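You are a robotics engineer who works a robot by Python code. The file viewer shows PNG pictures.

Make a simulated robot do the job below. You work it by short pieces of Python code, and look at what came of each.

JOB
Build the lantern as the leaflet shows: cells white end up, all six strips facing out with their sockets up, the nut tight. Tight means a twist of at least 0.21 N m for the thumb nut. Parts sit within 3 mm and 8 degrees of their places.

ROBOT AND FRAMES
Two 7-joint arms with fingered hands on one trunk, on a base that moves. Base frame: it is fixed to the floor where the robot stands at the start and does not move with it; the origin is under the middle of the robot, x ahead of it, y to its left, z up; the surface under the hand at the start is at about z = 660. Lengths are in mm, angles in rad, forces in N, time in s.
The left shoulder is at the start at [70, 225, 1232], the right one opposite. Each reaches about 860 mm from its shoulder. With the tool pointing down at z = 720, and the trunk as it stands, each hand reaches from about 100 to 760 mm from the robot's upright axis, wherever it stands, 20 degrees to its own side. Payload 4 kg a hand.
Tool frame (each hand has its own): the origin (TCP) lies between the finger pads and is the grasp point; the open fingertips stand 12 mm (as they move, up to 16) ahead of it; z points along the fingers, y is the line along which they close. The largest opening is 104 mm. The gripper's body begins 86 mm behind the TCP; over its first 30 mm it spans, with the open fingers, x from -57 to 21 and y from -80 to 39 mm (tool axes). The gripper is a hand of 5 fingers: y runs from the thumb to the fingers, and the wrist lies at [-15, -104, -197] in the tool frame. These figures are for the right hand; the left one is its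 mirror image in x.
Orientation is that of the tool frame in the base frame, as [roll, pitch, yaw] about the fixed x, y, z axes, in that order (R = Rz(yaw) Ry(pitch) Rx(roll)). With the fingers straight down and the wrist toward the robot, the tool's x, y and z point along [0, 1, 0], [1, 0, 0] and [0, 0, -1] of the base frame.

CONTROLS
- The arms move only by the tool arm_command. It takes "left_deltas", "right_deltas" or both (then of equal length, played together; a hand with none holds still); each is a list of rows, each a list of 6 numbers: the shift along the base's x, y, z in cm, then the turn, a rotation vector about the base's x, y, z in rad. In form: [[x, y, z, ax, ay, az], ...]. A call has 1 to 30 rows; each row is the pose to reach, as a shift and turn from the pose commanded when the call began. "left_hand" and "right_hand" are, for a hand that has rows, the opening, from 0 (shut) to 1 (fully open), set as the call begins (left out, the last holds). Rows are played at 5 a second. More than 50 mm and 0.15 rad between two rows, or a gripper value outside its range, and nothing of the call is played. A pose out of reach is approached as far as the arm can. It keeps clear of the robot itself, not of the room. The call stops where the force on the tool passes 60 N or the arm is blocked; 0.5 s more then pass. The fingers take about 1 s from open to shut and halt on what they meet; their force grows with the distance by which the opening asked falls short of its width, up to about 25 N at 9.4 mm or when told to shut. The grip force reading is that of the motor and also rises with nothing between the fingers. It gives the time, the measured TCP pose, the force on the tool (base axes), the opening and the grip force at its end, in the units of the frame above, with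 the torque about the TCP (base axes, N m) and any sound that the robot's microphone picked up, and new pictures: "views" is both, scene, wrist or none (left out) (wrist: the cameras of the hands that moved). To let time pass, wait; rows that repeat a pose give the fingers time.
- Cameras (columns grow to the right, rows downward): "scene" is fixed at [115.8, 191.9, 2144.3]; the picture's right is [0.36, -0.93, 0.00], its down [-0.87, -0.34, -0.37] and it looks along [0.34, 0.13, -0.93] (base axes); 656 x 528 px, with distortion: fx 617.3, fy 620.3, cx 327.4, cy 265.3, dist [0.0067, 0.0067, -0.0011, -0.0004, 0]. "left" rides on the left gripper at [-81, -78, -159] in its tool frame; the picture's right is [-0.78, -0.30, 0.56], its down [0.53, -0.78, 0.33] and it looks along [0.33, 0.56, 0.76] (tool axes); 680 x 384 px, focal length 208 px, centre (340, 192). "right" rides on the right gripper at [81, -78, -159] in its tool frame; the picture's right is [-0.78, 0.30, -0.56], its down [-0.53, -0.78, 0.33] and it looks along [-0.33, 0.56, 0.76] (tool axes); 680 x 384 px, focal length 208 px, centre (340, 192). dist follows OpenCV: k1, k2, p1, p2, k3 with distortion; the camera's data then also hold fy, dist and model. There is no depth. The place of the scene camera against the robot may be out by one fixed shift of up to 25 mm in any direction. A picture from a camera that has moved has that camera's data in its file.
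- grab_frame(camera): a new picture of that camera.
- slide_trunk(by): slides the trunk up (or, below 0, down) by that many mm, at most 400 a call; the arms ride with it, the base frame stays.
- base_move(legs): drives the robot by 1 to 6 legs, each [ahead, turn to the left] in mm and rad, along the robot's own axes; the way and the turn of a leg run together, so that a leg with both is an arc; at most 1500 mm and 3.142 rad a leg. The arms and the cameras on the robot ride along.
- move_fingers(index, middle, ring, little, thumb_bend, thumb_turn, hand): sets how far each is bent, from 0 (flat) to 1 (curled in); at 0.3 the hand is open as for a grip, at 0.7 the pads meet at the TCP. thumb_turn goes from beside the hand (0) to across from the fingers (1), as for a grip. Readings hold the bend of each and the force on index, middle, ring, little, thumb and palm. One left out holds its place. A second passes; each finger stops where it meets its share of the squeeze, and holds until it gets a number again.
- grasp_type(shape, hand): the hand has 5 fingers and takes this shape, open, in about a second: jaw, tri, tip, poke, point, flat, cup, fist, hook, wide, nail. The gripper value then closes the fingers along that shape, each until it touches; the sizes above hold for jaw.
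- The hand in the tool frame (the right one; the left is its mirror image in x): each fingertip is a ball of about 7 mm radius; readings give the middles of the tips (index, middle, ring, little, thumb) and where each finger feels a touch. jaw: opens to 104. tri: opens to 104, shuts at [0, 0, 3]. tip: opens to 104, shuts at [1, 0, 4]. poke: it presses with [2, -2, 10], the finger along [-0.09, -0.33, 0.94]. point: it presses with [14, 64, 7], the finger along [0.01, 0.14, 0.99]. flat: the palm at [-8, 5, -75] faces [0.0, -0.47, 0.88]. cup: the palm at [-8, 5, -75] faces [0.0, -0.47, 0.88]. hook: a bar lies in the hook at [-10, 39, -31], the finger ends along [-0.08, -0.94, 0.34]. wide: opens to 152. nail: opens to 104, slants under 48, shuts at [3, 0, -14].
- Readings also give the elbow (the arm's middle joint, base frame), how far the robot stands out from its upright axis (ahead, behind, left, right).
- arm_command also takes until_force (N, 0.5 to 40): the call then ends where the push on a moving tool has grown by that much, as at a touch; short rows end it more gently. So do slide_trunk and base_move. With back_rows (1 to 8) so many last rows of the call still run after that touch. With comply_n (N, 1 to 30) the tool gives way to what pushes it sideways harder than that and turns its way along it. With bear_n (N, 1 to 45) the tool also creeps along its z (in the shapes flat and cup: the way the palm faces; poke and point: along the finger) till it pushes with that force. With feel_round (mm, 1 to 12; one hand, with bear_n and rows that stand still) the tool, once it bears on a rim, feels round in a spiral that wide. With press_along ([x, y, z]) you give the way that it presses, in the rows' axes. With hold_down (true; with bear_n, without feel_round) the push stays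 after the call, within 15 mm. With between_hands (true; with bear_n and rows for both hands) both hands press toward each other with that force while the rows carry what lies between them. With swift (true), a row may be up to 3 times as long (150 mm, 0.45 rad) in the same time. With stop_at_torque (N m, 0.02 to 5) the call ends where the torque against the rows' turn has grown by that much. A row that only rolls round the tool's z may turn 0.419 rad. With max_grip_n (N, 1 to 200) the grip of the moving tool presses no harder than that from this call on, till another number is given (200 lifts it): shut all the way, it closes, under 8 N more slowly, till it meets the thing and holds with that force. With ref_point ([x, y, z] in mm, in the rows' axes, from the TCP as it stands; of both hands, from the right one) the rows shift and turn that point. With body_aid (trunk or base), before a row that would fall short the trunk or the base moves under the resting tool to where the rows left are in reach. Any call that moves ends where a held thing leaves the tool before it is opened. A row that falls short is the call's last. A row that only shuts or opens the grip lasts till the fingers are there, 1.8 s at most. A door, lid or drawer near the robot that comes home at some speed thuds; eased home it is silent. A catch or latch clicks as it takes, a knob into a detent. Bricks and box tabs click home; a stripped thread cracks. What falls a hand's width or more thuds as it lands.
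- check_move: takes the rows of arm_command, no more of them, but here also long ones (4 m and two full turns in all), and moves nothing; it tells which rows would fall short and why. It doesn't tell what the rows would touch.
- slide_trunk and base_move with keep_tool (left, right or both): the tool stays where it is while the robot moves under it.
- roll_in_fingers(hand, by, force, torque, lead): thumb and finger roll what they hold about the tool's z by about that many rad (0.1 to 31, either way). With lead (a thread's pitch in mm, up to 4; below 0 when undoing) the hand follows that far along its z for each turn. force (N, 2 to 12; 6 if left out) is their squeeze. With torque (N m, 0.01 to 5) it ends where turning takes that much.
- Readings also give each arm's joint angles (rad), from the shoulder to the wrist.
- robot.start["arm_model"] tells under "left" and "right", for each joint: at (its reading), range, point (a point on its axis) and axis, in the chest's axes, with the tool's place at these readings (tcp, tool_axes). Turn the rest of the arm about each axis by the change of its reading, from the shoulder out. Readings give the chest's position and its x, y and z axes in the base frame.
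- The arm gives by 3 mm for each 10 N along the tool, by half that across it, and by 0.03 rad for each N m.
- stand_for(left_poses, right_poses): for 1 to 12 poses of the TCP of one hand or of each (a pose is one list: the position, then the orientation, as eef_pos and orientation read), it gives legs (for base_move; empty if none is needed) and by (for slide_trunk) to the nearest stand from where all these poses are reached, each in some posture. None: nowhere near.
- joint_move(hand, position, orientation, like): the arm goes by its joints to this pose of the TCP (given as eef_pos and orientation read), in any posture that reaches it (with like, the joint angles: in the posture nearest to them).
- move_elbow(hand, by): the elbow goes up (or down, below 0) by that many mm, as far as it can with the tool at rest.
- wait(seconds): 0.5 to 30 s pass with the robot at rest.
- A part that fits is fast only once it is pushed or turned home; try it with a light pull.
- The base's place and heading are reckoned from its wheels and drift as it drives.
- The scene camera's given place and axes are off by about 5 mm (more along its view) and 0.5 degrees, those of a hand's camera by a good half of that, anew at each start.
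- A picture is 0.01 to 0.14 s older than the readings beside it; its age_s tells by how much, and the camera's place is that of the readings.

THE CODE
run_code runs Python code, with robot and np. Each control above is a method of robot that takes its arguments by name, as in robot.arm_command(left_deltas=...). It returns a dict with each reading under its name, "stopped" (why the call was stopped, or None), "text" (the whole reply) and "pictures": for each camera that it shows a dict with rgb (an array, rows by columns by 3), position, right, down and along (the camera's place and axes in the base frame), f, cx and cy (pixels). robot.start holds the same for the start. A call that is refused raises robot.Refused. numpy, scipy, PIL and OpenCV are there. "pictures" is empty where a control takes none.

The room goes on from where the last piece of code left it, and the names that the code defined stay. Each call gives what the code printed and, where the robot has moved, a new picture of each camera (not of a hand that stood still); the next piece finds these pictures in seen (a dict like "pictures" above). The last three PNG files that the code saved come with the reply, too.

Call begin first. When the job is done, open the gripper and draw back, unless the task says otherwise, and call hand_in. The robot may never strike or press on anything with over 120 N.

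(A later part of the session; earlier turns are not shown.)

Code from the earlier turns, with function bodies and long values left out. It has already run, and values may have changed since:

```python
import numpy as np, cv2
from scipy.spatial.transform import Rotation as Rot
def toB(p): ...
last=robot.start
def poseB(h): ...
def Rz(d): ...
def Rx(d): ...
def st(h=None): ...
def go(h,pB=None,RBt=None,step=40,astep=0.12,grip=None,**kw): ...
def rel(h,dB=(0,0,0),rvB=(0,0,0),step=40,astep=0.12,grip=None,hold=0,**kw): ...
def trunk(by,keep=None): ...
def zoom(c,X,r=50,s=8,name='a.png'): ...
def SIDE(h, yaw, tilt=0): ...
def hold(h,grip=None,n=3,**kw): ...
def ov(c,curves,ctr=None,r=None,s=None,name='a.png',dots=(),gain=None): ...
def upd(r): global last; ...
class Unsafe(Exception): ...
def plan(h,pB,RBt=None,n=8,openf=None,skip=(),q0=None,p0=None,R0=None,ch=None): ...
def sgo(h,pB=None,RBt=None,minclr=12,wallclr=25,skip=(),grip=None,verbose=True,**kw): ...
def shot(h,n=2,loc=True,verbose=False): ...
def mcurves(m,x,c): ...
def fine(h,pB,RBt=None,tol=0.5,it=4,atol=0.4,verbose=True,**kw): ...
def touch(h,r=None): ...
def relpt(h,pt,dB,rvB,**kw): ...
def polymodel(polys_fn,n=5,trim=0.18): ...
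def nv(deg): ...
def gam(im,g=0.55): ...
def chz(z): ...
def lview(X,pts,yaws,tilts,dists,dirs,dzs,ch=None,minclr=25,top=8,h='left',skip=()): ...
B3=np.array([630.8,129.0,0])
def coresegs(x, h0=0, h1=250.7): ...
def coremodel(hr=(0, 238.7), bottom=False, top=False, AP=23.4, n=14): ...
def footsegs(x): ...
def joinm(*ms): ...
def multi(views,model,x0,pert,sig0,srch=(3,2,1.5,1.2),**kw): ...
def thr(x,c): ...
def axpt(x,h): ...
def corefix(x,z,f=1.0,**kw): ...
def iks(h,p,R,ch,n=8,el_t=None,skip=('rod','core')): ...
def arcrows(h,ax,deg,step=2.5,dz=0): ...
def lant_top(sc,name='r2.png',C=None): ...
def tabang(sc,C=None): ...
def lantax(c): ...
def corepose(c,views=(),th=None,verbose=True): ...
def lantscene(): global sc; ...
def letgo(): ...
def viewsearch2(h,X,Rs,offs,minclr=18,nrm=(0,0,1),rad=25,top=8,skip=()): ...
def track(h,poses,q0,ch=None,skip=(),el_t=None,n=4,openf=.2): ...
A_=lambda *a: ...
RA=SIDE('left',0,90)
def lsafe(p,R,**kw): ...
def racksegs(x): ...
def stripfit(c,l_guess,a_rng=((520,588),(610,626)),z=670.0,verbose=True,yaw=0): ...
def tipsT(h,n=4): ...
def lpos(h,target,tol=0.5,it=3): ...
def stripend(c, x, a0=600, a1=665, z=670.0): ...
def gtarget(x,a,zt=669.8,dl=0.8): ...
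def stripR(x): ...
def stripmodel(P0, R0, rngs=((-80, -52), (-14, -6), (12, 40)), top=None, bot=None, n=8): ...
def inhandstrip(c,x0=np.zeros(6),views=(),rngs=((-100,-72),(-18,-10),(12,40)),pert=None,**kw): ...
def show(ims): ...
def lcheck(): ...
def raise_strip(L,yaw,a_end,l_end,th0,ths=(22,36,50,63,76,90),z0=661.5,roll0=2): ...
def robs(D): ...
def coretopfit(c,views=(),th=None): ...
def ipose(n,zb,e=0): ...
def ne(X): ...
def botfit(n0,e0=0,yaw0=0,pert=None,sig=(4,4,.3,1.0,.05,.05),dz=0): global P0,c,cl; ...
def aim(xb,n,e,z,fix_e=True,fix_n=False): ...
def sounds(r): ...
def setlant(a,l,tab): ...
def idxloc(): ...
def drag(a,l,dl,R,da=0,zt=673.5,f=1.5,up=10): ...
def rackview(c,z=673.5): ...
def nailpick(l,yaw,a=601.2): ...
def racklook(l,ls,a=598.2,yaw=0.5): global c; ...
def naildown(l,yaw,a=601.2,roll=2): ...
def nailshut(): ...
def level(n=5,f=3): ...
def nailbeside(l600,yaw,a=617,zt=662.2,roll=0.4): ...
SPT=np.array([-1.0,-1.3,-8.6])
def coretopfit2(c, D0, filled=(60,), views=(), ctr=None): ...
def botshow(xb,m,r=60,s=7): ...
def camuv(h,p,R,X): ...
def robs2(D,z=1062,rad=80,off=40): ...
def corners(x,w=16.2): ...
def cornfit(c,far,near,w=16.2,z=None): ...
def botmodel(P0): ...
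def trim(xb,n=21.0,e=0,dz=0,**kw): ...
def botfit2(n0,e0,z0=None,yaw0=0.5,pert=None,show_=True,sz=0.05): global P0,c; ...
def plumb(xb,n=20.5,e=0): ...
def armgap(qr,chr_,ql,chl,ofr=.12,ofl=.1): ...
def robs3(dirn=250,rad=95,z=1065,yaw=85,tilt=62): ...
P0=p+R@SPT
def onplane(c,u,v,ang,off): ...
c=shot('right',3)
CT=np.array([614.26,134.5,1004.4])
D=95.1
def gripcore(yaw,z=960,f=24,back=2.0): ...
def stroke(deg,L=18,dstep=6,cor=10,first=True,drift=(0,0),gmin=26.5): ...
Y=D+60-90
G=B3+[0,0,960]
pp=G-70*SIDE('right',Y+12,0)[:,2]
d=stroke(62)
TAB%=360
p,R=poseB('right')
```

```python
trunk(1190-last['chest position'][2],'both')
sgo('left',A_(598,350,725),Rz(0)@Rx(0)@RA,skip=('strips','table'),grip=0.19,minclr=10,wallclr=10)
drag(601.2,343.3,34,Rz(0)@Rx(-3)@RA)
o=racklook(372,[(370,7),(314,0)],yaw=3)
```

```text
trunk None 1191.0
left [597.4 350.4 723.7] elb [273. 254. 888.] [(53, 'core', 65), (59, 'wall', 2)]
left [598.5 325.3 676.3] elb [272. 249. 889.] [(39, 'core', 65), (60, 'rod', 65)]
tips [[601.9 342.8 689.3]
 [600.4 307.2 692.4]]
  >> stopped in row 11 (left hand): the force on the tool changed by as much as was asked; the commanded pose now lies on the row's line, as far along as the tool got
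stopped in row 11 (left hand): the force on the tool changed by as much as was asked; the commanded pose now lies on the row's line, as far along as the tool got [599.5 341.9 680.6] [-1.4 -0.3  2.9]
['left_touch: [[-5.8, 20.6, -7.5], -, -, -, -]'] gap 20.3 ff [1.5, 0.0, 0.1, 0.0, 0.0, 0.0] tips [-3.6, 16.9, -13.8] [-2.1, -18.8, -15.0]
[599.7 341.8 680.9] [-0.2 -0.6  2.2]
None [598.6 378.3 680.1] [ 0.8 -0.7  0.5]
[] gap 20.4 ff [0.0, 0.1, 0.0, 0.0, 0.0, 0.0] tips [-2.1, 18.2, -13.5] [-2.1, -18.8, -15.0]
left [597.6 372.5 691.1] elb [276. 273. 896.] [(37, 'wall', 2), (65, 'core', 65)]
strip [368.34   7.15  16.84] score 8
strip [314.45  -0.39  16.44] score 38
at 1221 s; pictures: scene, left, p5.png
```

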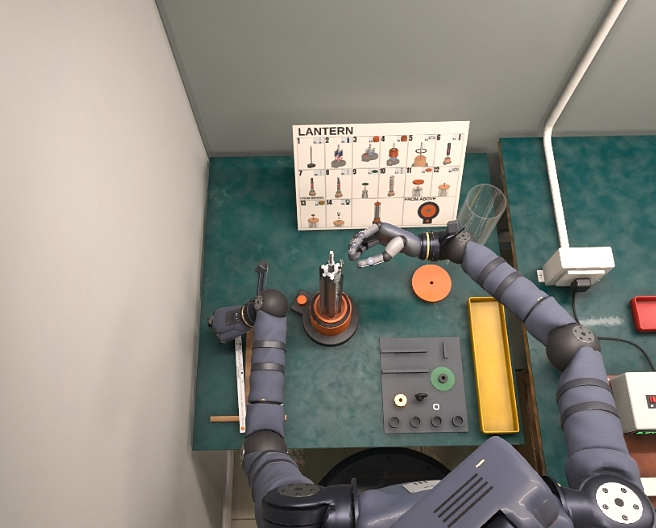

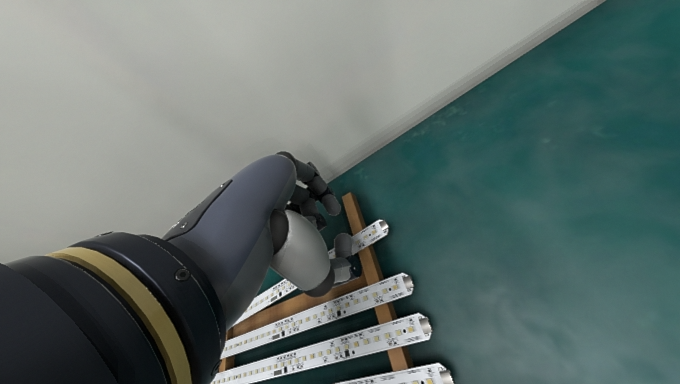

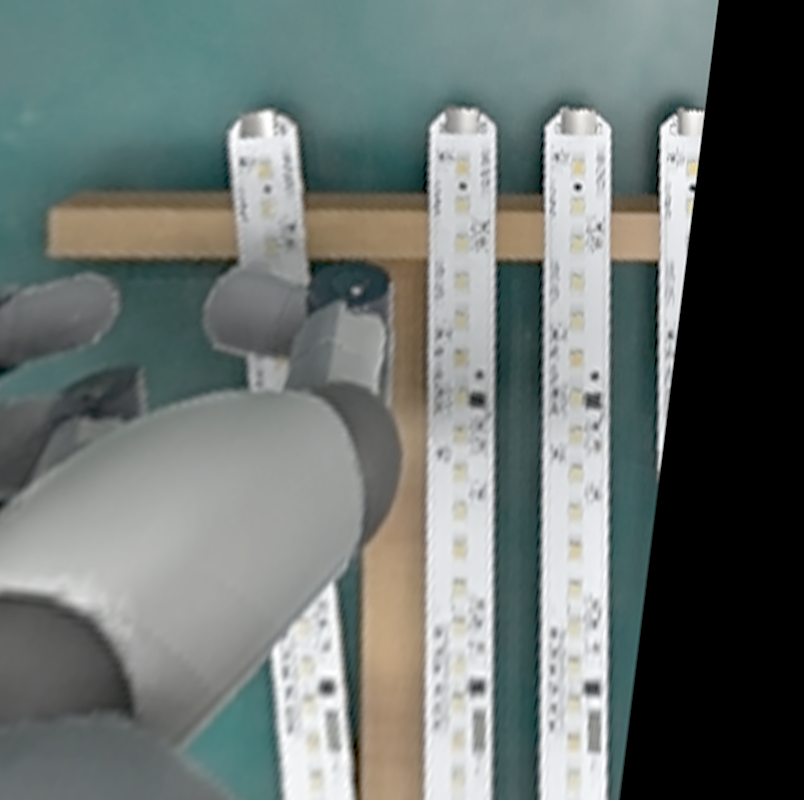

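```python
x=stripfit(c,362,z=673.5,yaw=4.5)
G=nailbeside(x[0],x[1])
r=hold('left',0.0,n=6,max_grip_n=5);touch('left');st('left')
c=shot('left',2);p,R=poseB('left');show([gam(zoom(c,p+R@SPT,r=50,s=8,name=None))])
```

```text
strip [362.18   4.64  16.88] score 21
left [615.  363.8 673.1] elb [301. 259. 899.] [(46, 'wall', 2), (56, 'core', 65)]
[614.1 363.8 668.7] roll 0.4
None [615.1 362.2 662.1] [614.  363.2 662.2]
['left_touch: [-, -, -, -, [0.6, -41.2, -11.0]]'] gap 22.3 ff [0.0, 0.1, 0.1, 0.1, 0.5, 0.0] tips [-2.1, 18.2, -13.5] [-2.3, -18.8, -14.6]
roll 0.3 [[615.7 380.5 675.7]
 [619.2 343.6 676.6]]
['left_touch: [[-3.2, 7.0, -9.8], -, -, -, [0.0, -9.0, -7.7]]'] gap 9.5 ff [5.8, 0.0, 0.2, 0.1, 4.9, 0.1] tips [-3.9, 10.7, -13.7] [-3.3, -13.6, -15.3]
left B [615.05 362.26 662.3 ] z [-0.006, 0.007, -1.0] y [-0.088, 0.996, 0.008] F [-0.03  0.45  0.5 ] T [-0.03, -0.02, 0.02] gap 9.5 gf 4.7 ff [5.8, 0.0, 0.2, 0.1, 4.9, 0.1] elb [300.82 256.96 898.5 ] q [0.41, 0.21, -0.12, 1.1, -0.4, -1.58, 1.7]
at 1228 s; pictures: scene, left, p6.png
```

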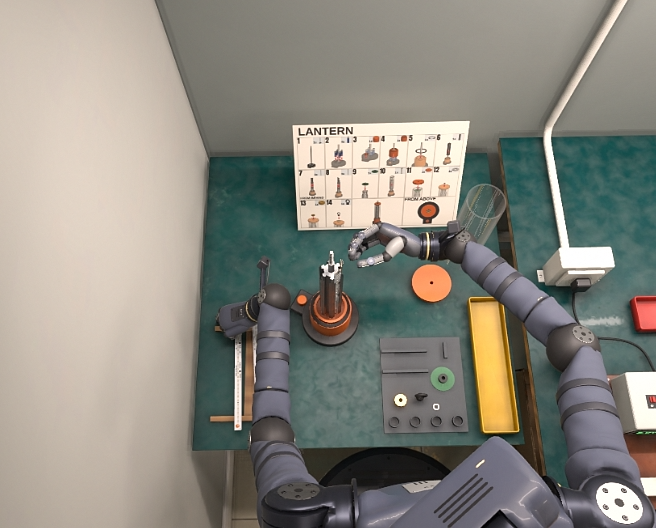

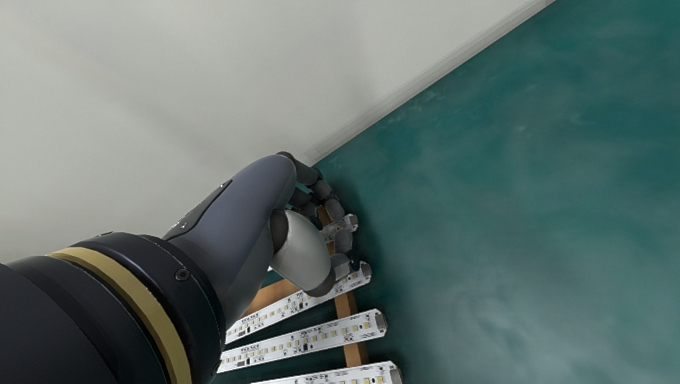

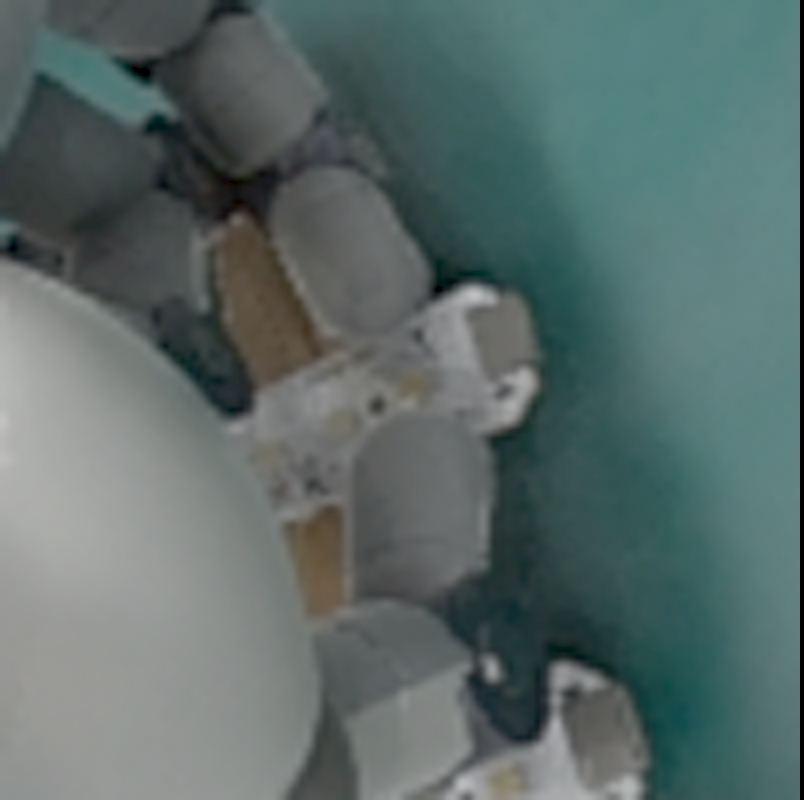

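```python
r=rel('left',[0,0,8],step=4,hold=1);touch('left')
r=hold('left',0.0,n=4,max_grip_n=9);touch('left')
LP=268.5
raise_strip(LP,5,580,365,2,ths=(10,22,32,42,52,63,76,90),roll0=-0.4)
touch('left');rel('left',[0,-5,30],step=12)
```

```text
['left_touch: [[-1.5, 6.0, -9.0], -, -, -, [-0.3, -8.6, -8.0]]'] gap 9.4 ff [7.9, 0.0, 0.1, 0.1, 4.4, 0.0] tips [-3.9, 10.7, -13.7] [-3.3, -13.6, -15.3]
['left_touch: [[-2.5, 7.6, -10.3], -, -, -, [0.1, -9.0, -8.9]]'] gap 9.4 ff [7.9, 0.0, 0.0, 0.0, 4.3, 0.1] tips [-3.9, 10.7, -13.7] [-3.3, -13.6, -15.3]
10 [614. 363. 701.] elb [263. 262. 886.] q [ 0.28  0.23 -0.09  1.38 -0.42 -1.58  1.74] 9.4 [8.2, 0.1, 0.1, 0.0, 4.3, 0.0]
22 [610. 364. 753.] elb [224. 275. 877.] q [ 0.16  0.26 -0.07  1.66 -0.43 -1.56  1.8 ] 9.4 [8.1, 0.0, 0.0, 0.0, 4.3, 0.0]
32 [608. 363. 796.] elb [201. 277. 873.] q [ 0.09  0.27 -0.03  1.83 -0.46 -1.52  1.85] 9.4 [8.1, 0.0, 0.1, 0.1, 4.2, 0.0]
42 [602. 365. 834.] elb [174. 283. 871.] q [ 0.    0.28 -0.    1.97 -0.48 -1.42  1.94] 9.4 [7.9, 0.0, 0.0, 0.0, 4.3, 0.0]
52 [604. 365. 867.] elb [159. 280. 871.] q [-0.05  0.28  0.    2.04 -0.55 -1.33  2.05] 9.4 [7.7, 0.0, 0.0, 0.0, 4.2, 0.0]
63 [598. 367. 896.] elb [131. 279. 871.] q [-0.13  0.26  0.03  2.11 -0.64 -1.17  2.19] 8.8 [11.1, 0.1, 0.1, 0.0, 7.6, 0.1]
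76 [593. 365. 922.] elb [110. 263. 867.] q [-0.2   0.22  0.05  2.12 -0.82 -0.98  2.41] 7.5 [13.5, 0.0, 0.0, 0.0, 8.7, 0.1]
90 [588. 367. 934.] elb [ 94. 239. 868.] q [-0.24  0.15  0.09  2.03 -1.16 -0.76  2.81] 7.4 [14.6, 0.1, 0.0, 0.0, 9.2, 0.1]
['left_touch: [[-2.8, 6.4, -8.6], -, -, -, [-3.2, -10.3, -7.3]]'] gap 7.4 ff [14.6, 0.1, 0.0, 0.0, 9.2, 0.1] tips [-4.6, 9.6, -13.0] [-3.0, -13.6, -14.2]
at 1241 s; pictures: scene, left
```

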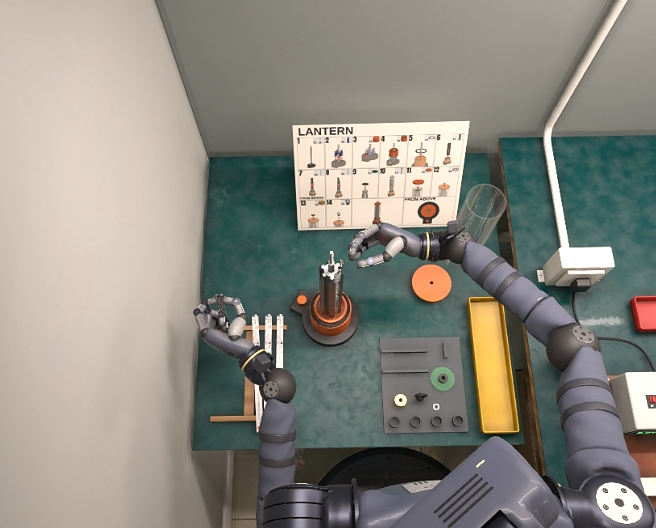

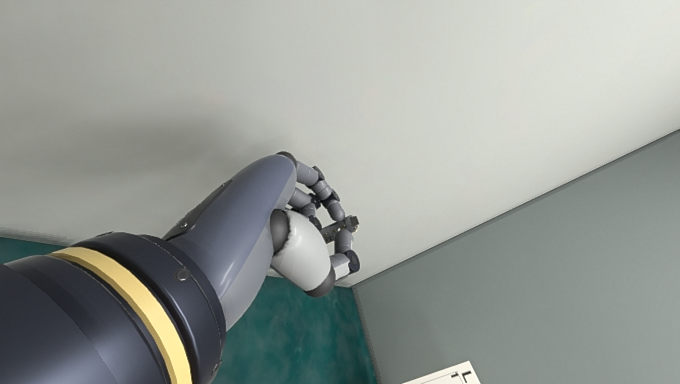

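```python
trunk(1436-last['chest position'][2]);touch('left')
CT=np.r_[B3[:2],1004.5];D=155.
def toobs(D):
    p_,R_=robs2(D);pv,Rv=robs3(225,125,1110,85,62)
    print(plan('right',pv,Rv,openf=.12)[3][:2])
    sgo('right',pv,Rv,minclr=15,step=30,astep=0.1)
    sgo('right',p_,R_,minclr=15,step=20,astep=0.08,until_force=4)
toobs(D)
c=shot('right',3);xk,mk=coretopfit2(c,D,filled=(60,120));print(c.get('nloc'))
show([ov(c,mcurves(mk,xk,c),ctr=np.r_[CT[:2],1008]+8*nv(D),r=75,s=6,name=None,gain=0.7)])
```

```text
trunk None 1435.0
['left_touch: [[-2.5, 6.2, -8.1], -, -, -, [0.3, -9.0, -7.5]]'] gap 6.7 ff [14.5, 0.0, 0.1, 0.0, 8.7, 0.1] tips [-2.8, 10.3, -12.7] [-1.5, -13.6, -14.0]
[(38, 'core', 6, 0.62), (55, 'rod', 6, 0.38)]
right [613.6  37.6 927.1] elb [ 435. -306. 1276.] [(51, 'core', 6), (72, 'rod', 6)]
right [595.4  46.  881.7] elb [ 396. -225. 1219.] [(44, 'core', 51), (57, 'rod', 51)]
best [ 621.8   130.7  1004.41  155.94] score 58 of 66
50
at 1250 s; pictures: scene, right, left, p0.png
```

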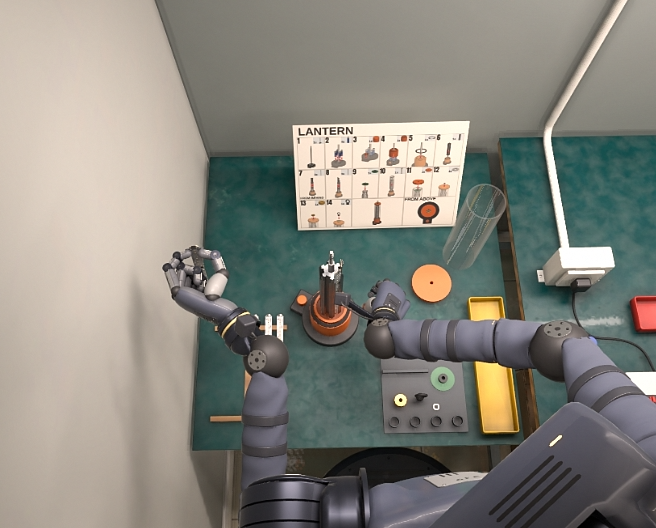

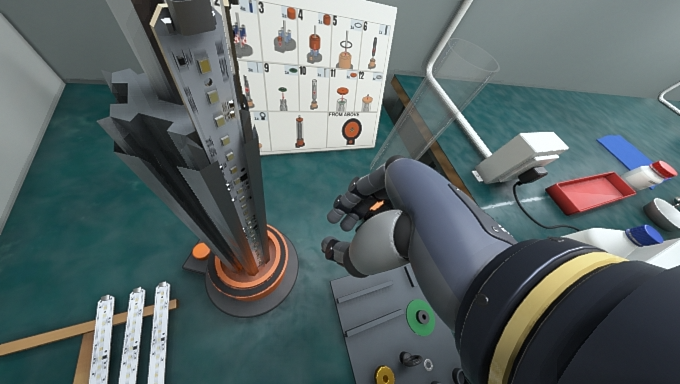

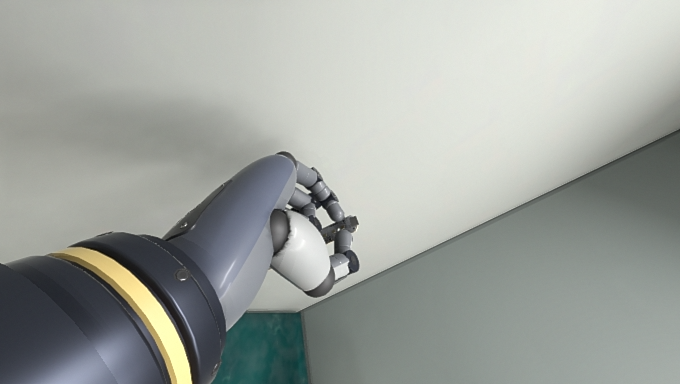

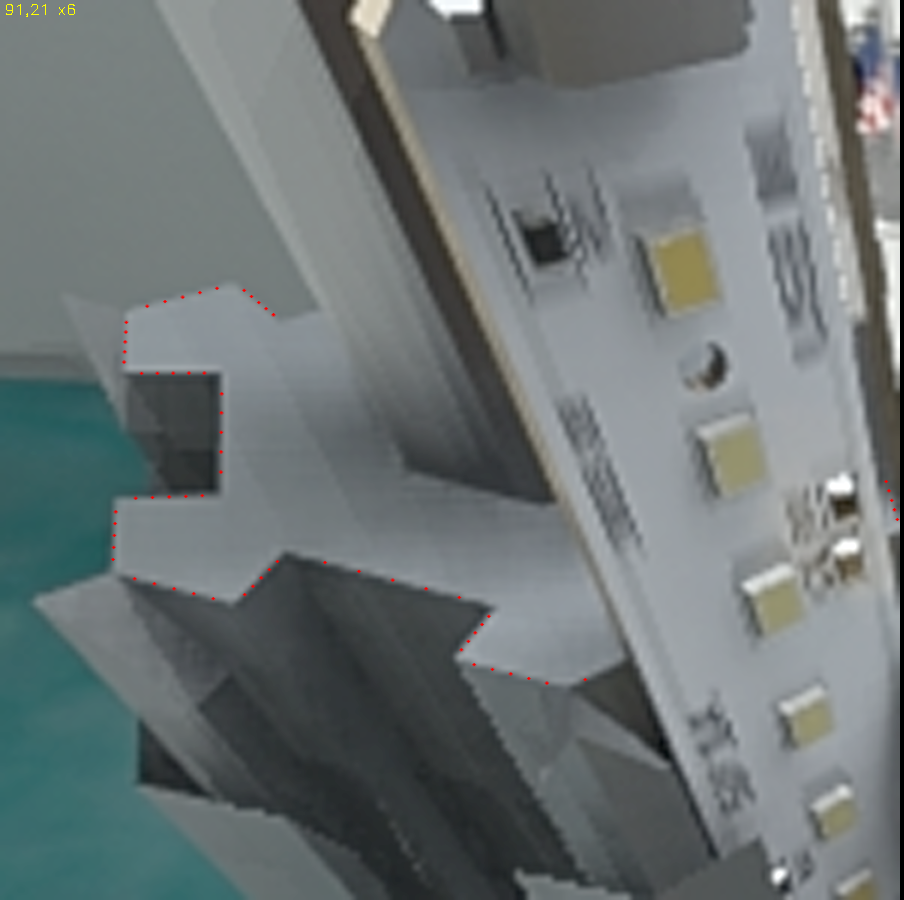

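```python
CT=xk[:3].copy();D=xk[3];setlant(CT[0],CT[1],TAB)
def ipose2(n,zb,e=0,dn=-30,de=18):
    Q=Rot.from_rotvec(np.cross([0,0,-1.],de*nv(D+90)+dn*nv(D))/LP).as_matrix();R=Q@SIDE('left',D+180,0)
    return np.r_[CT[:2],zb+LP]+n*nv(D)+e*nv(D+90)-R@SPT,R
def carry():
    global c,P0
    sgo('left',A_(590,270,LP+1022),SIDE('left',-8,0),step=20,astep=0.06,wallclr=20)
    sgo('left',*ipose2(62,1018,-15),step=15,astep=0.06,wallclr=20)
    if lcheck()[1]>320:upd(robot.move_elbow(hand='left',by=-30));print(lcheck())
    sgo('left',*ipose2(36,1015),step=8,astep=0.06,wallclr=20,until_force=2);touch('left')
    c=shot('right',2);p,R=poseB('left');P0=p+R@SPT;print(ne(P0))
    show([ov(c,[np.array([P0-[0,0,LP-30],P0-[0,0,LP]])],ctr=(110,110),r=110,s=4,name=None,gain=0.7)])
carry()
```

```text
left [ 591.7  269.4 1289.9] elb [ 127.  271. 1115.] [(133, 'wall', 64), (218, 'rod', 26)]
left [ 579.5  167.4 1286.7] elb [ 103.  258. 1118.] [(147, 'wall', 64), (168, 'rod', 25)]
left [ 596.3  142.6 1283.4] elb [ 131.  250. 1111.] [(149, 'rod', 22), (152, 'wall', 64)]
['left_touch: [[-1.5, 7.7, -7.0], -, -, -, [1.5, -8.9, -7.0]]'] gap 6.6 ff [17.2, 0.1, 0.0, 0.0, 8.7, 0.0] tips [-2.8, 11.3, -12.2] [-2.5, -13.5, -14.8]
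[  36.8    0.8 1283.5]
at 1255 s; pictures: scene, left, p1.png
```

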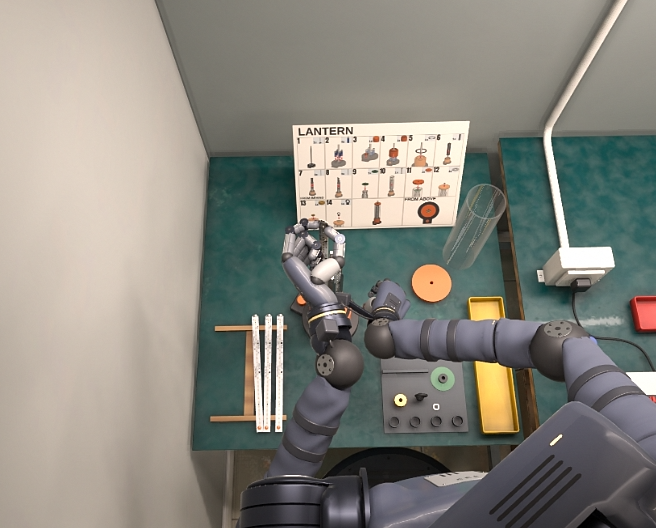

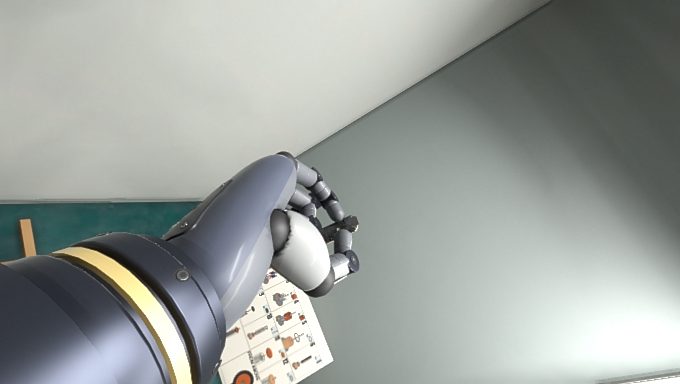

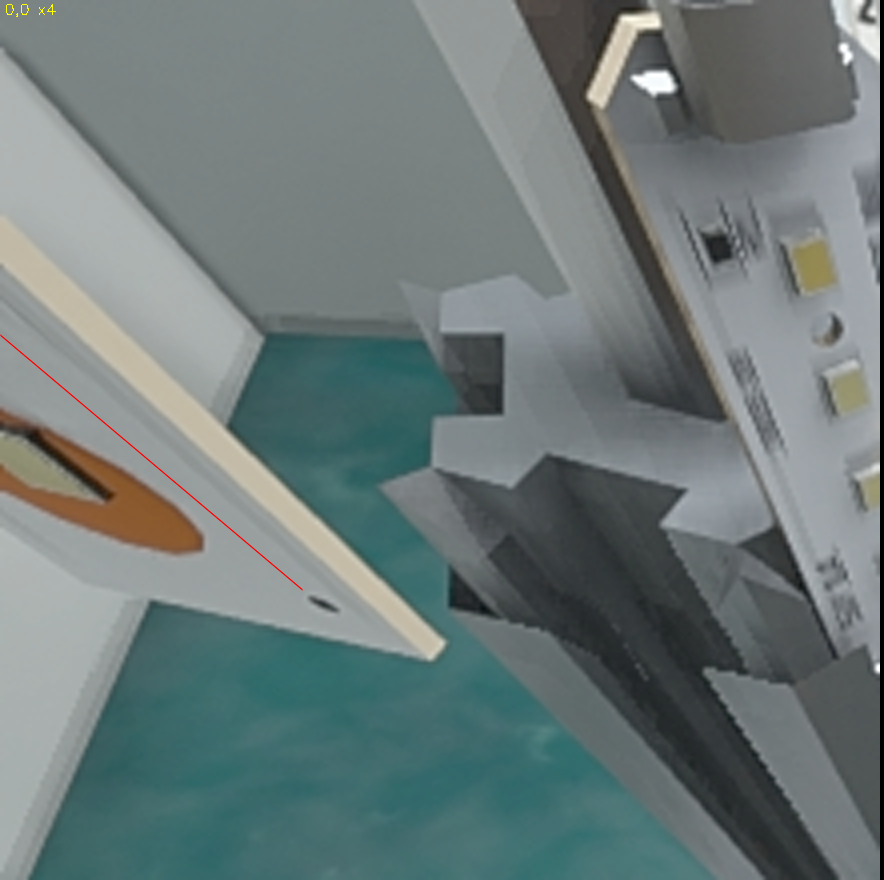

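```python
x,f=cornfit(c,(21.2,145.5),(108.2,165.2));print(x,P0[2]-x[2])
x,f=cornfit(c,(21.2,145.5),(108.2,165.2),z=P0[2]-LP);print(x,f)
xb=x;aim(xb,24,0,1011,fix_n=True)
xb=botfit2(24,0,pert=[(dn,de) for dn in(-3,-1.5,0,1.5,3) for de in(-3,-1.5,0,1.5,3)]);touch('left')
```

```text
[  39.      0.14 1014.48   -0.42] 269.0240553273504
[  39.25    0.67 1014.98   -0.78] [-0.23 -0.3   0.27  0.26 -0.11]
best [  24.54    1.11 1010.16   -0.65   16.2     1.2 ] score 31 of 42
pinch [  24.7   -2.7 1278.7]
['left_touch: [[-2.1, 6.6, -6.6], -, -, -, [1.0, -8.6, -7.7]]'] gap 6.6 ff [17.3, 0.0, 0.1, 0.0, 8.7, 0.0] tips [-2.8, 11.3, -12.2] [-2.5, -13.5, -14.8]
at 1257 s; pictures: scene, left, p2.png
```

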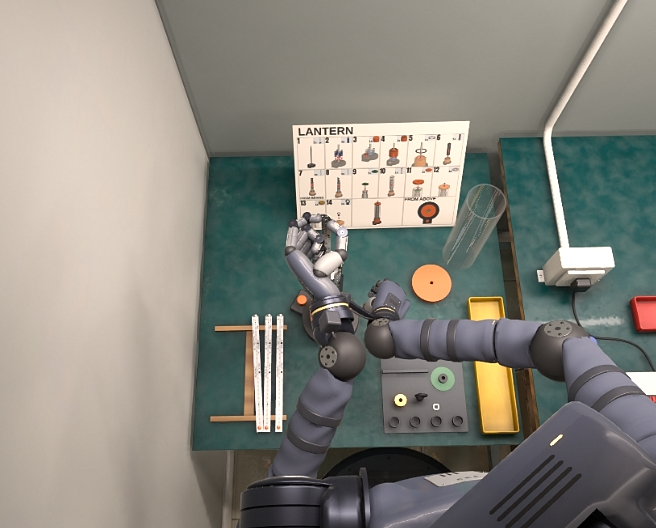

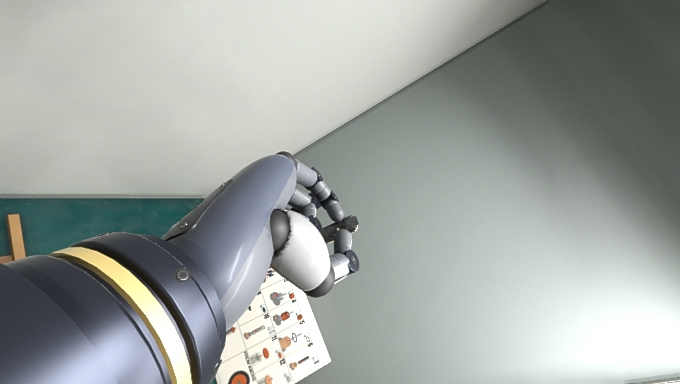

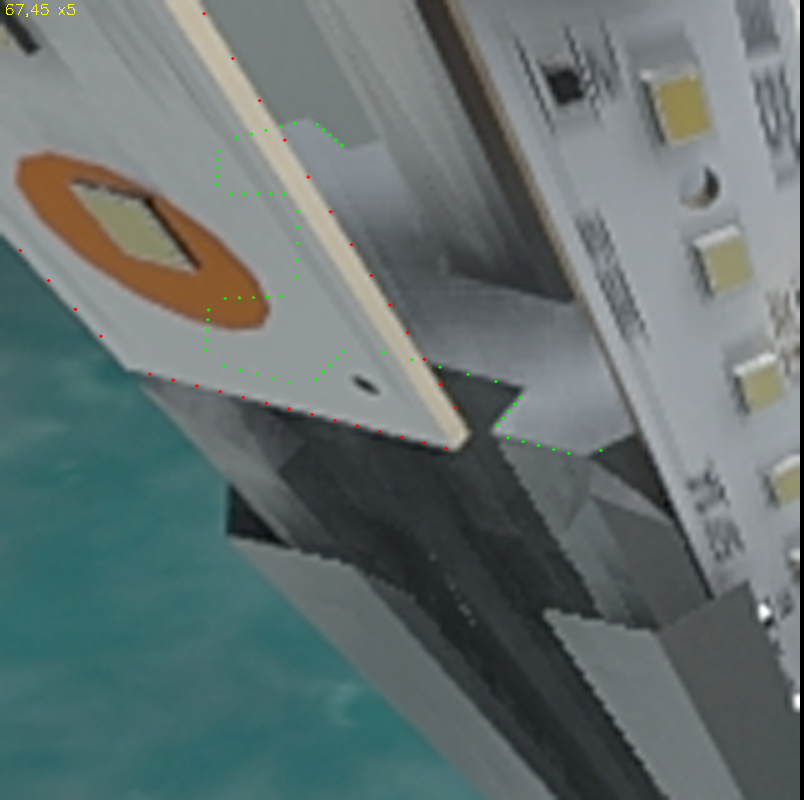

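```python
LP=269.0
trim(xb,21.0,0.3,dz=-2.5);xb=botfit2(21,0)
```

```text
best [  20.64   -0.52 1007.96   -0.36   16.2     1.2 ] score 36 of 42
pinch [  20.    -1.3 1277. ]
at 1258 s; pictures: scene, left, p3.png
```

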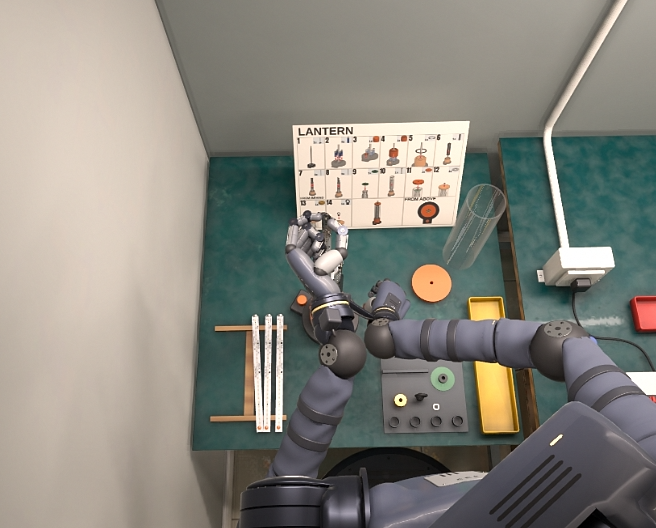

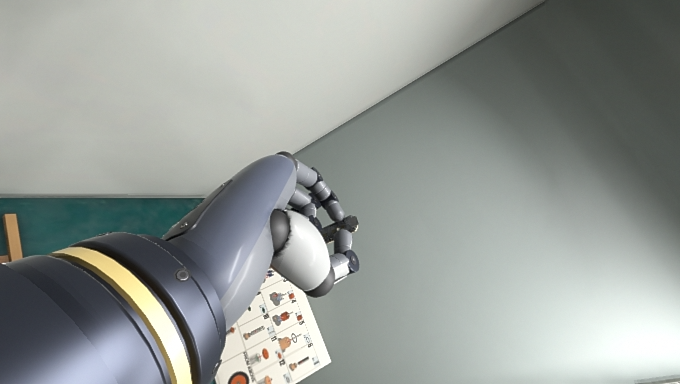

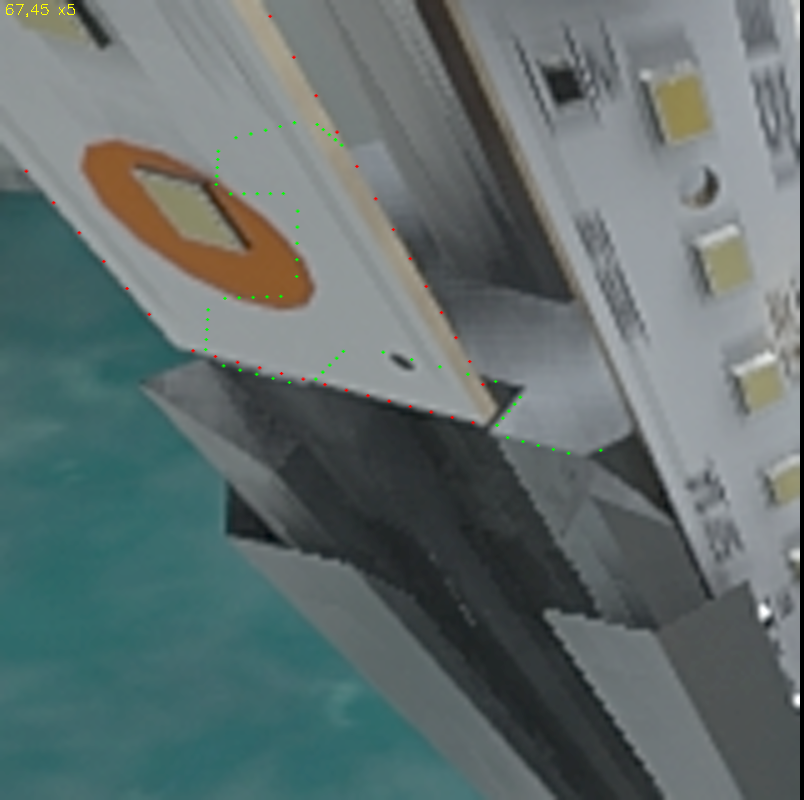

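```python
def enter(xb):
    global c,P0
    r=rel('left',(21-xb[0])*nv(D)+(0-xb[1])*nv(D+90)+[0,0,-9],step=1.5,until_force=1.5,hold=1);print(r['stopped'],toB(r['left_ft_force']).round(1))
    if r['stopped']:raise Unsafe('touch')
    xb=botfit2(21,0,show_=False)
    if abs(xb[0]-20.8)>1.3 or abs(xb[1])>1.3:raise Unsafe('off')
    plumb(xb,20.8,0)
    r=rel('left',[0,0,-30],step=2,until_force=1.5,hold=1);print(r['stopped'],toB(r['left_ft_force']).round(1));touch('left')
    c=shot('right',2);p,R=poseB('left');P0=p+R@SPT;print(ne(P0))
    show([gam(zoom(c,np.r_[CT[:2],990]+18*nv(D),r=80,s=5,name=None))])
enter(xb)
```

```text
>> stopped in row 6 (left hand): the force on the tool changed by as much as was asked; the commanded pose now lies on the row's line, as far along as the tool got
stopped in row 6 (left hand): the force on the tool changed by as much as was asked; the commanded pose now lies on the row's line, as far along as the tool got [-1.1  0.5  1. ]
Traceback (most recent call last):
  File "code291", line 11, in <module>
    enter(xb)
    ~~~~~^^^^
  File "code291", line 4, in enter
    if r['stopped']:raise Unsafe('touch')
                    ^^^^^^^^^^^^^^^^^^^^^
Unsafe: touch
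at 1259 s; pictures: scene, left
```

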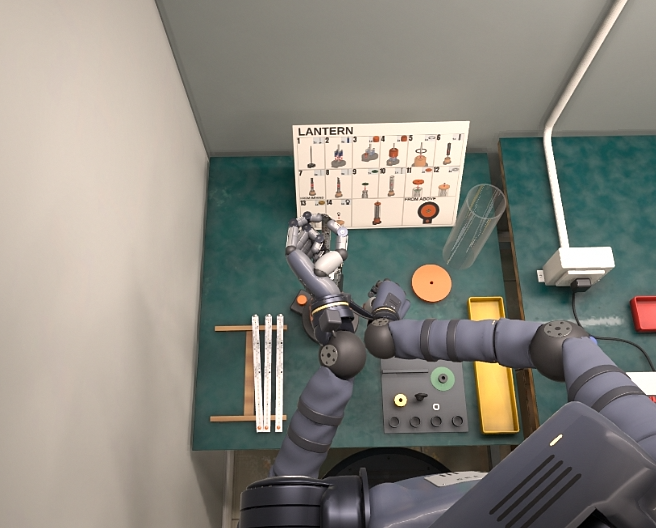

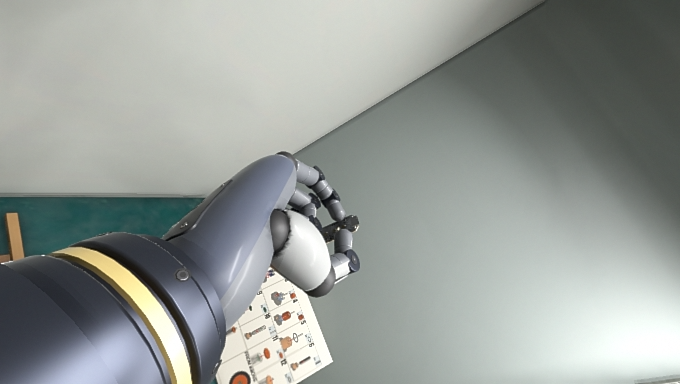

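```python
xb=botfit2(21,0);touch('left');r=upd(robot.wait(seconds=0.6));print(toB(r['left_mean force']).round(2))
```

```text
best [  21.24    2.55 1004.18   -2.12   16.2     1.2 ] score 23 of 42
pinch [  20.4   -3.  1273.2]
['left_touch: [[-4.3, 6.4, -7.7], -, -, -, [-3.8, -9.1, -7.5]]'] gap 6.6 ff [18.2, 0.0, 0.0, 0.1, 8.7, 0.0] tips [-4.2, 11.4, -11.5] [-3.3, -14.1, -15.0]
[ 0.18 -0.09  0.9 ]
at 1260 s; pictures: scene, p4.png
```

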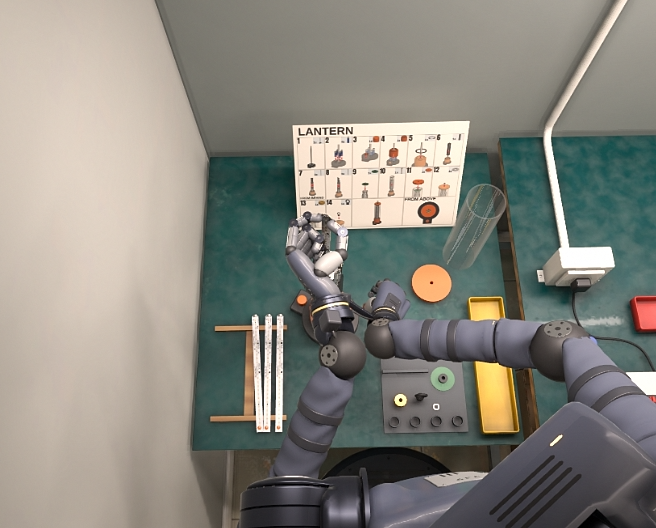

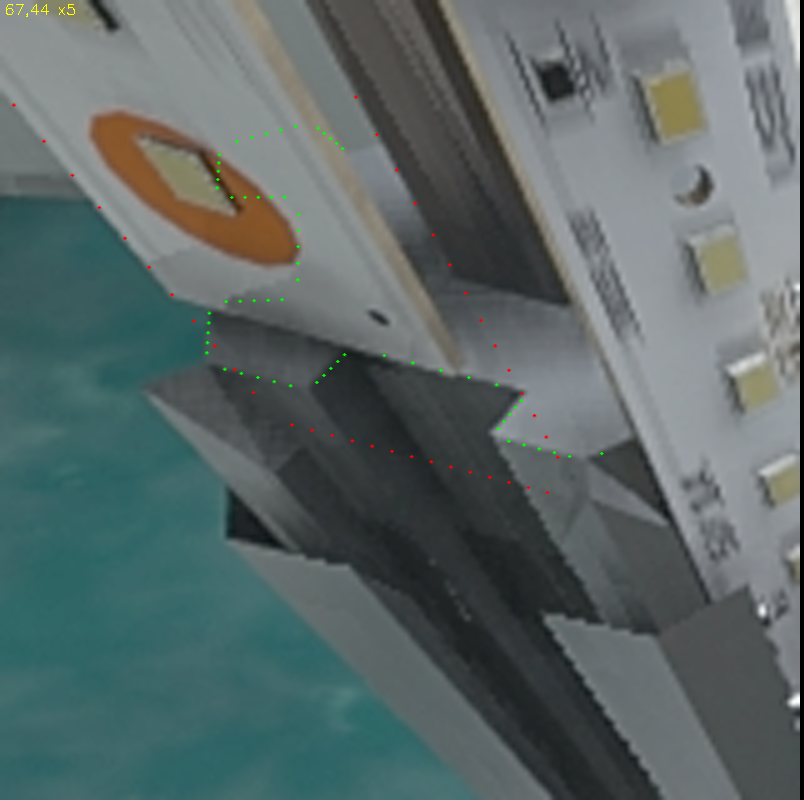

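```python
x,f=cornfit(c,(67+172/5,44+298/5),(67+456/5,44+376/5));print(x)
rel('left',[0,0,6],step=2,hold=2);touch('left')
xb=botfit2(15,-6,pert=[(dn,de) for dn in(-3,0,3,6) for de in(-3,0,3,6)])
```

```text
[  14.14   -7.23 1004.26   -1.1 ]
['left_touch: [[-3.6, 6.8, -6.8], -, -, -, [-4.3, -8.2, -7.3]]'] gap 6.6 ff [17.9, 0.0, 0.0, 0.0, 8.7, 0.0] tips [-4.2, 11.4, -11.5] [-3.3, -14.1, -15.0]
best [  12.7    -7.   1008.57   -0.28   16.2     1.2 ] score 36 of 42
pinch [  21.1   -1.8 1277.6]
at 1261 s; pictures: scene, left, p5.png
```

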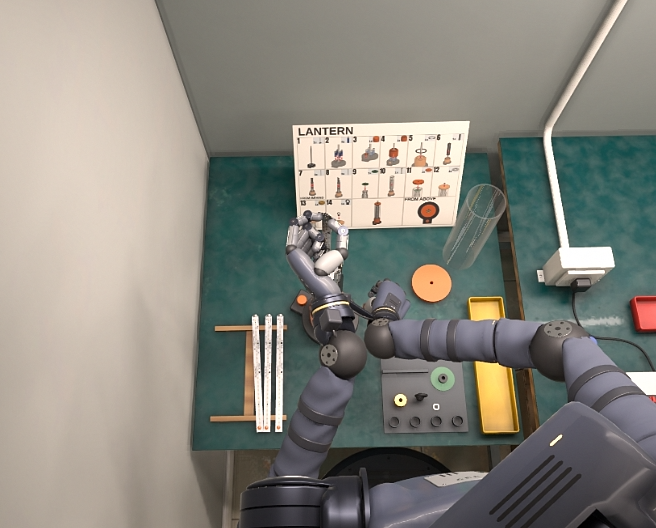

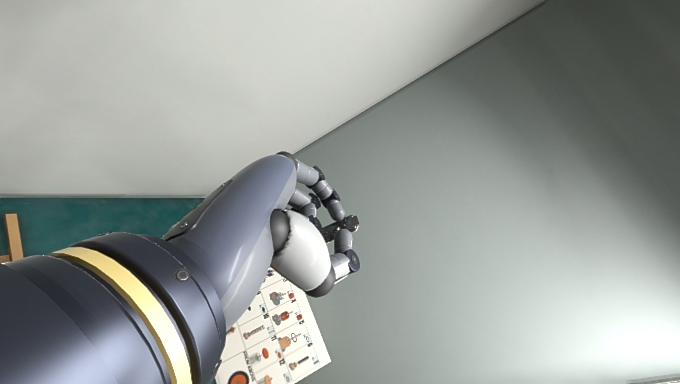

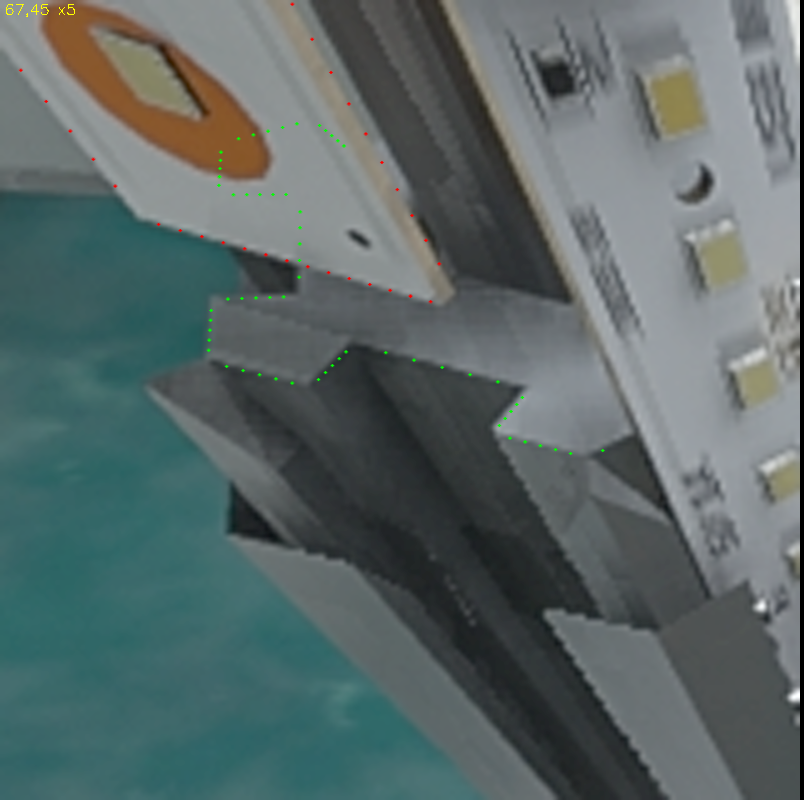

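```python
aim(xb,21,0,1008.5,fix_n=True)
xb=botfit2(21,0,pert=[(dn,de) for dn in(-3,-1.5,0,1.5,3) for de in(-3,-1.5,0,1.5,3)],show_=False)
trim(xb,21.2,0);xb=botfit2(21,0);touch('left')
```

```text
best [  22.26    2.69 1008.34    4.17   16.2     1.2 ] score 38 of 42
pinch [  20.3   -0.  1277.3]
best [  21.34   -1.86 1008.54    4.26   16.2     1.2 ] score 35 of 42
pinch [  19.3   -3.5 1277.5]
['left_touch: [[-3.7, 5.9, -8.5], -, -, -, [-3.2, -10.2, -6.9]]'] gap 7.2 ff [17.1, 0.0, 0.0, 0.0, 7.8, 0.0] tips [-4.0, 10.2, -13.1] [-2.9, -14.0, -14.9]
at 1263 s; pictures: scene, p6.png
```

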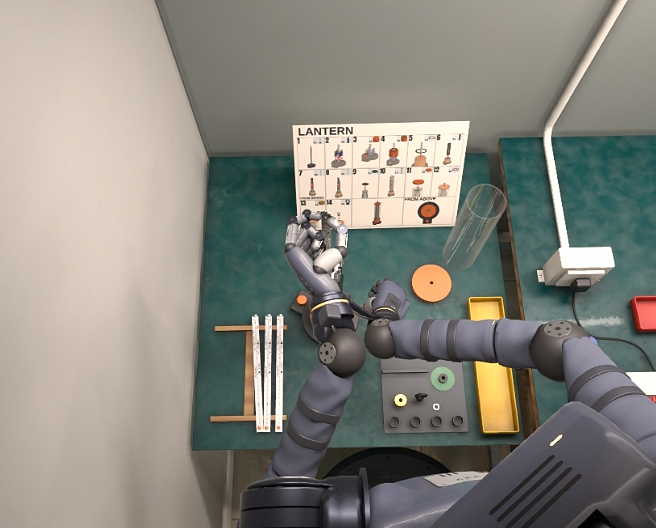

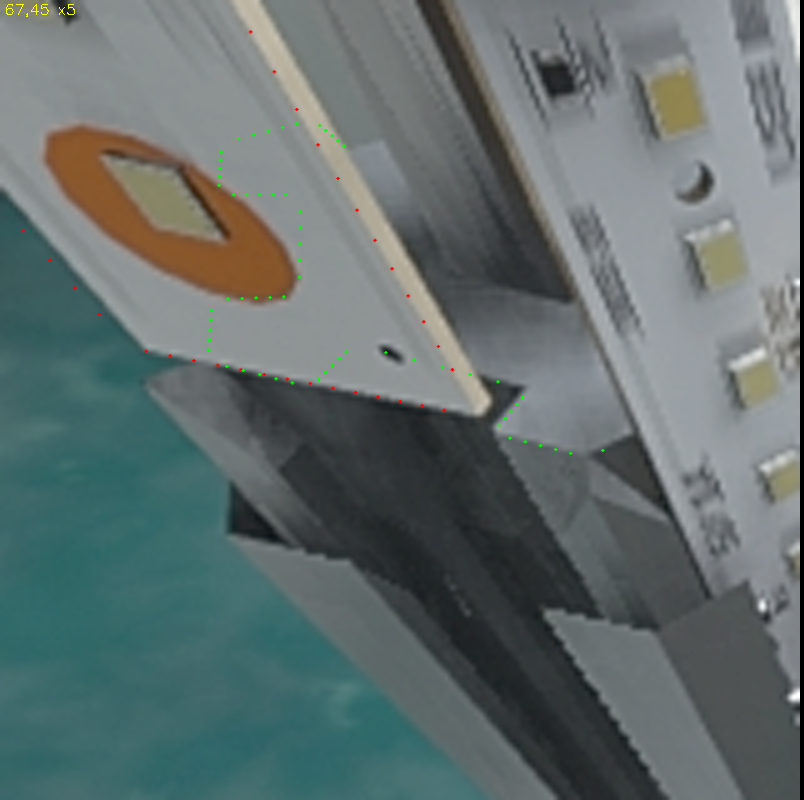

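```python
x,f=cornfit(c,(67+146/5,45+350/5),(67+482/5,45+416/5));print(x)
def botmodel(P0):
    def segs(x):
        B=np.r_[CT[:2],x[2]]+x[0]*nv(D)+x[1]*nv(D+90);u=(P0-B)/np.linalg.norm(P0-B);e=nv(D+90+x[3]);e=e-u*(e@u);n=np.cross(e,u);n*=np.sign(n@nv(D));w=x[4]/2;t=x[5]
        return [(B-w*e+1*u,B-w*e+22*u),(B+w*e-t*n+1*u,B+w*e-t*n+22*u),(B+w*e+1*u,B+w*e+22*u),(B-w*e,B+w*e)]
    return polymodel(segs,n=14,trim=.05)
xb=botfit2(x[0],x[1],yaw0=x[3],pert=[(0,0)])
```

```text
[  21.82   -0.12 1009.36    4.68]
best [  21.28   -0.72 1008.55    4.93   16.2     1.2 ] score 47 of 56
pinch [  19.3   -3.5 1277.5]
at 1263 s; pictures: p0.png
```

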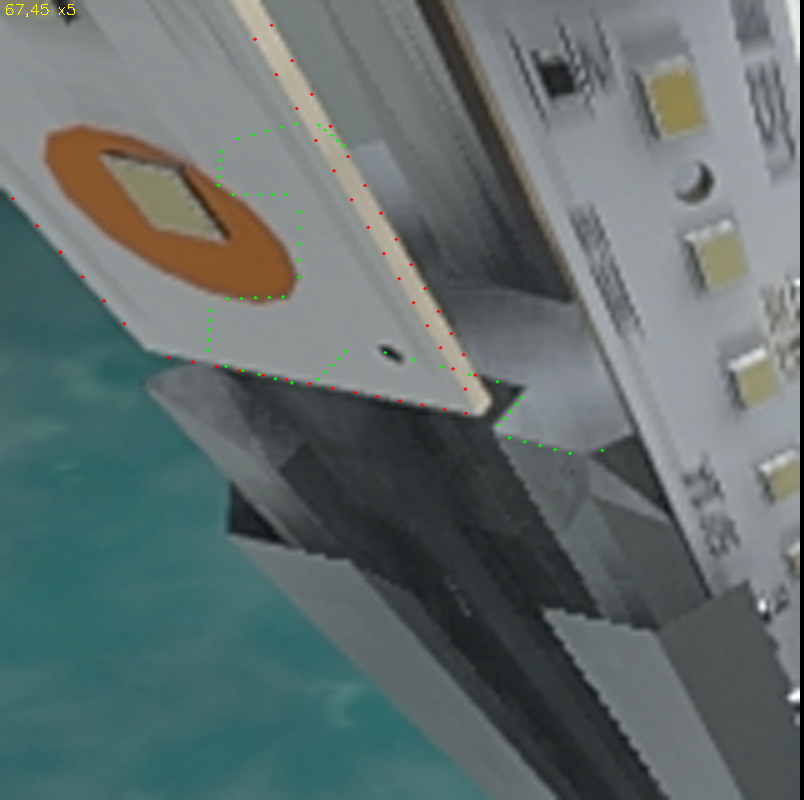

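```python
B_=np.r_[CT[:2],xb[2]]+xb[0]*nv(D)+xb[1]*nv(D+90)
relpt('left',B_,0.5*nv(D+90),np.radians([0,0,-4.5]),astep=0.02,hold=2)
xb=botfit2(21,0);touch('left')
```

```text
best [  20.96    2.57 1009.05   -0.64   16.2     1.2 ] score 43 of 56
pinch [  19.1   -2.7 1278. ]
['left_touch: [[-3.5, 5.8, -7.5], -, -, -, [-2.2, -10.3, -7.3]]'] gap 7.5 ff [18.6, 0.1, 0.0, 0.0, 9.3, 0.1] tips [-4.0, 10.2, -13.1] [-2.9, -14.0, -14.9]
at 1264 s; pictures: scene, left, p1.png
```

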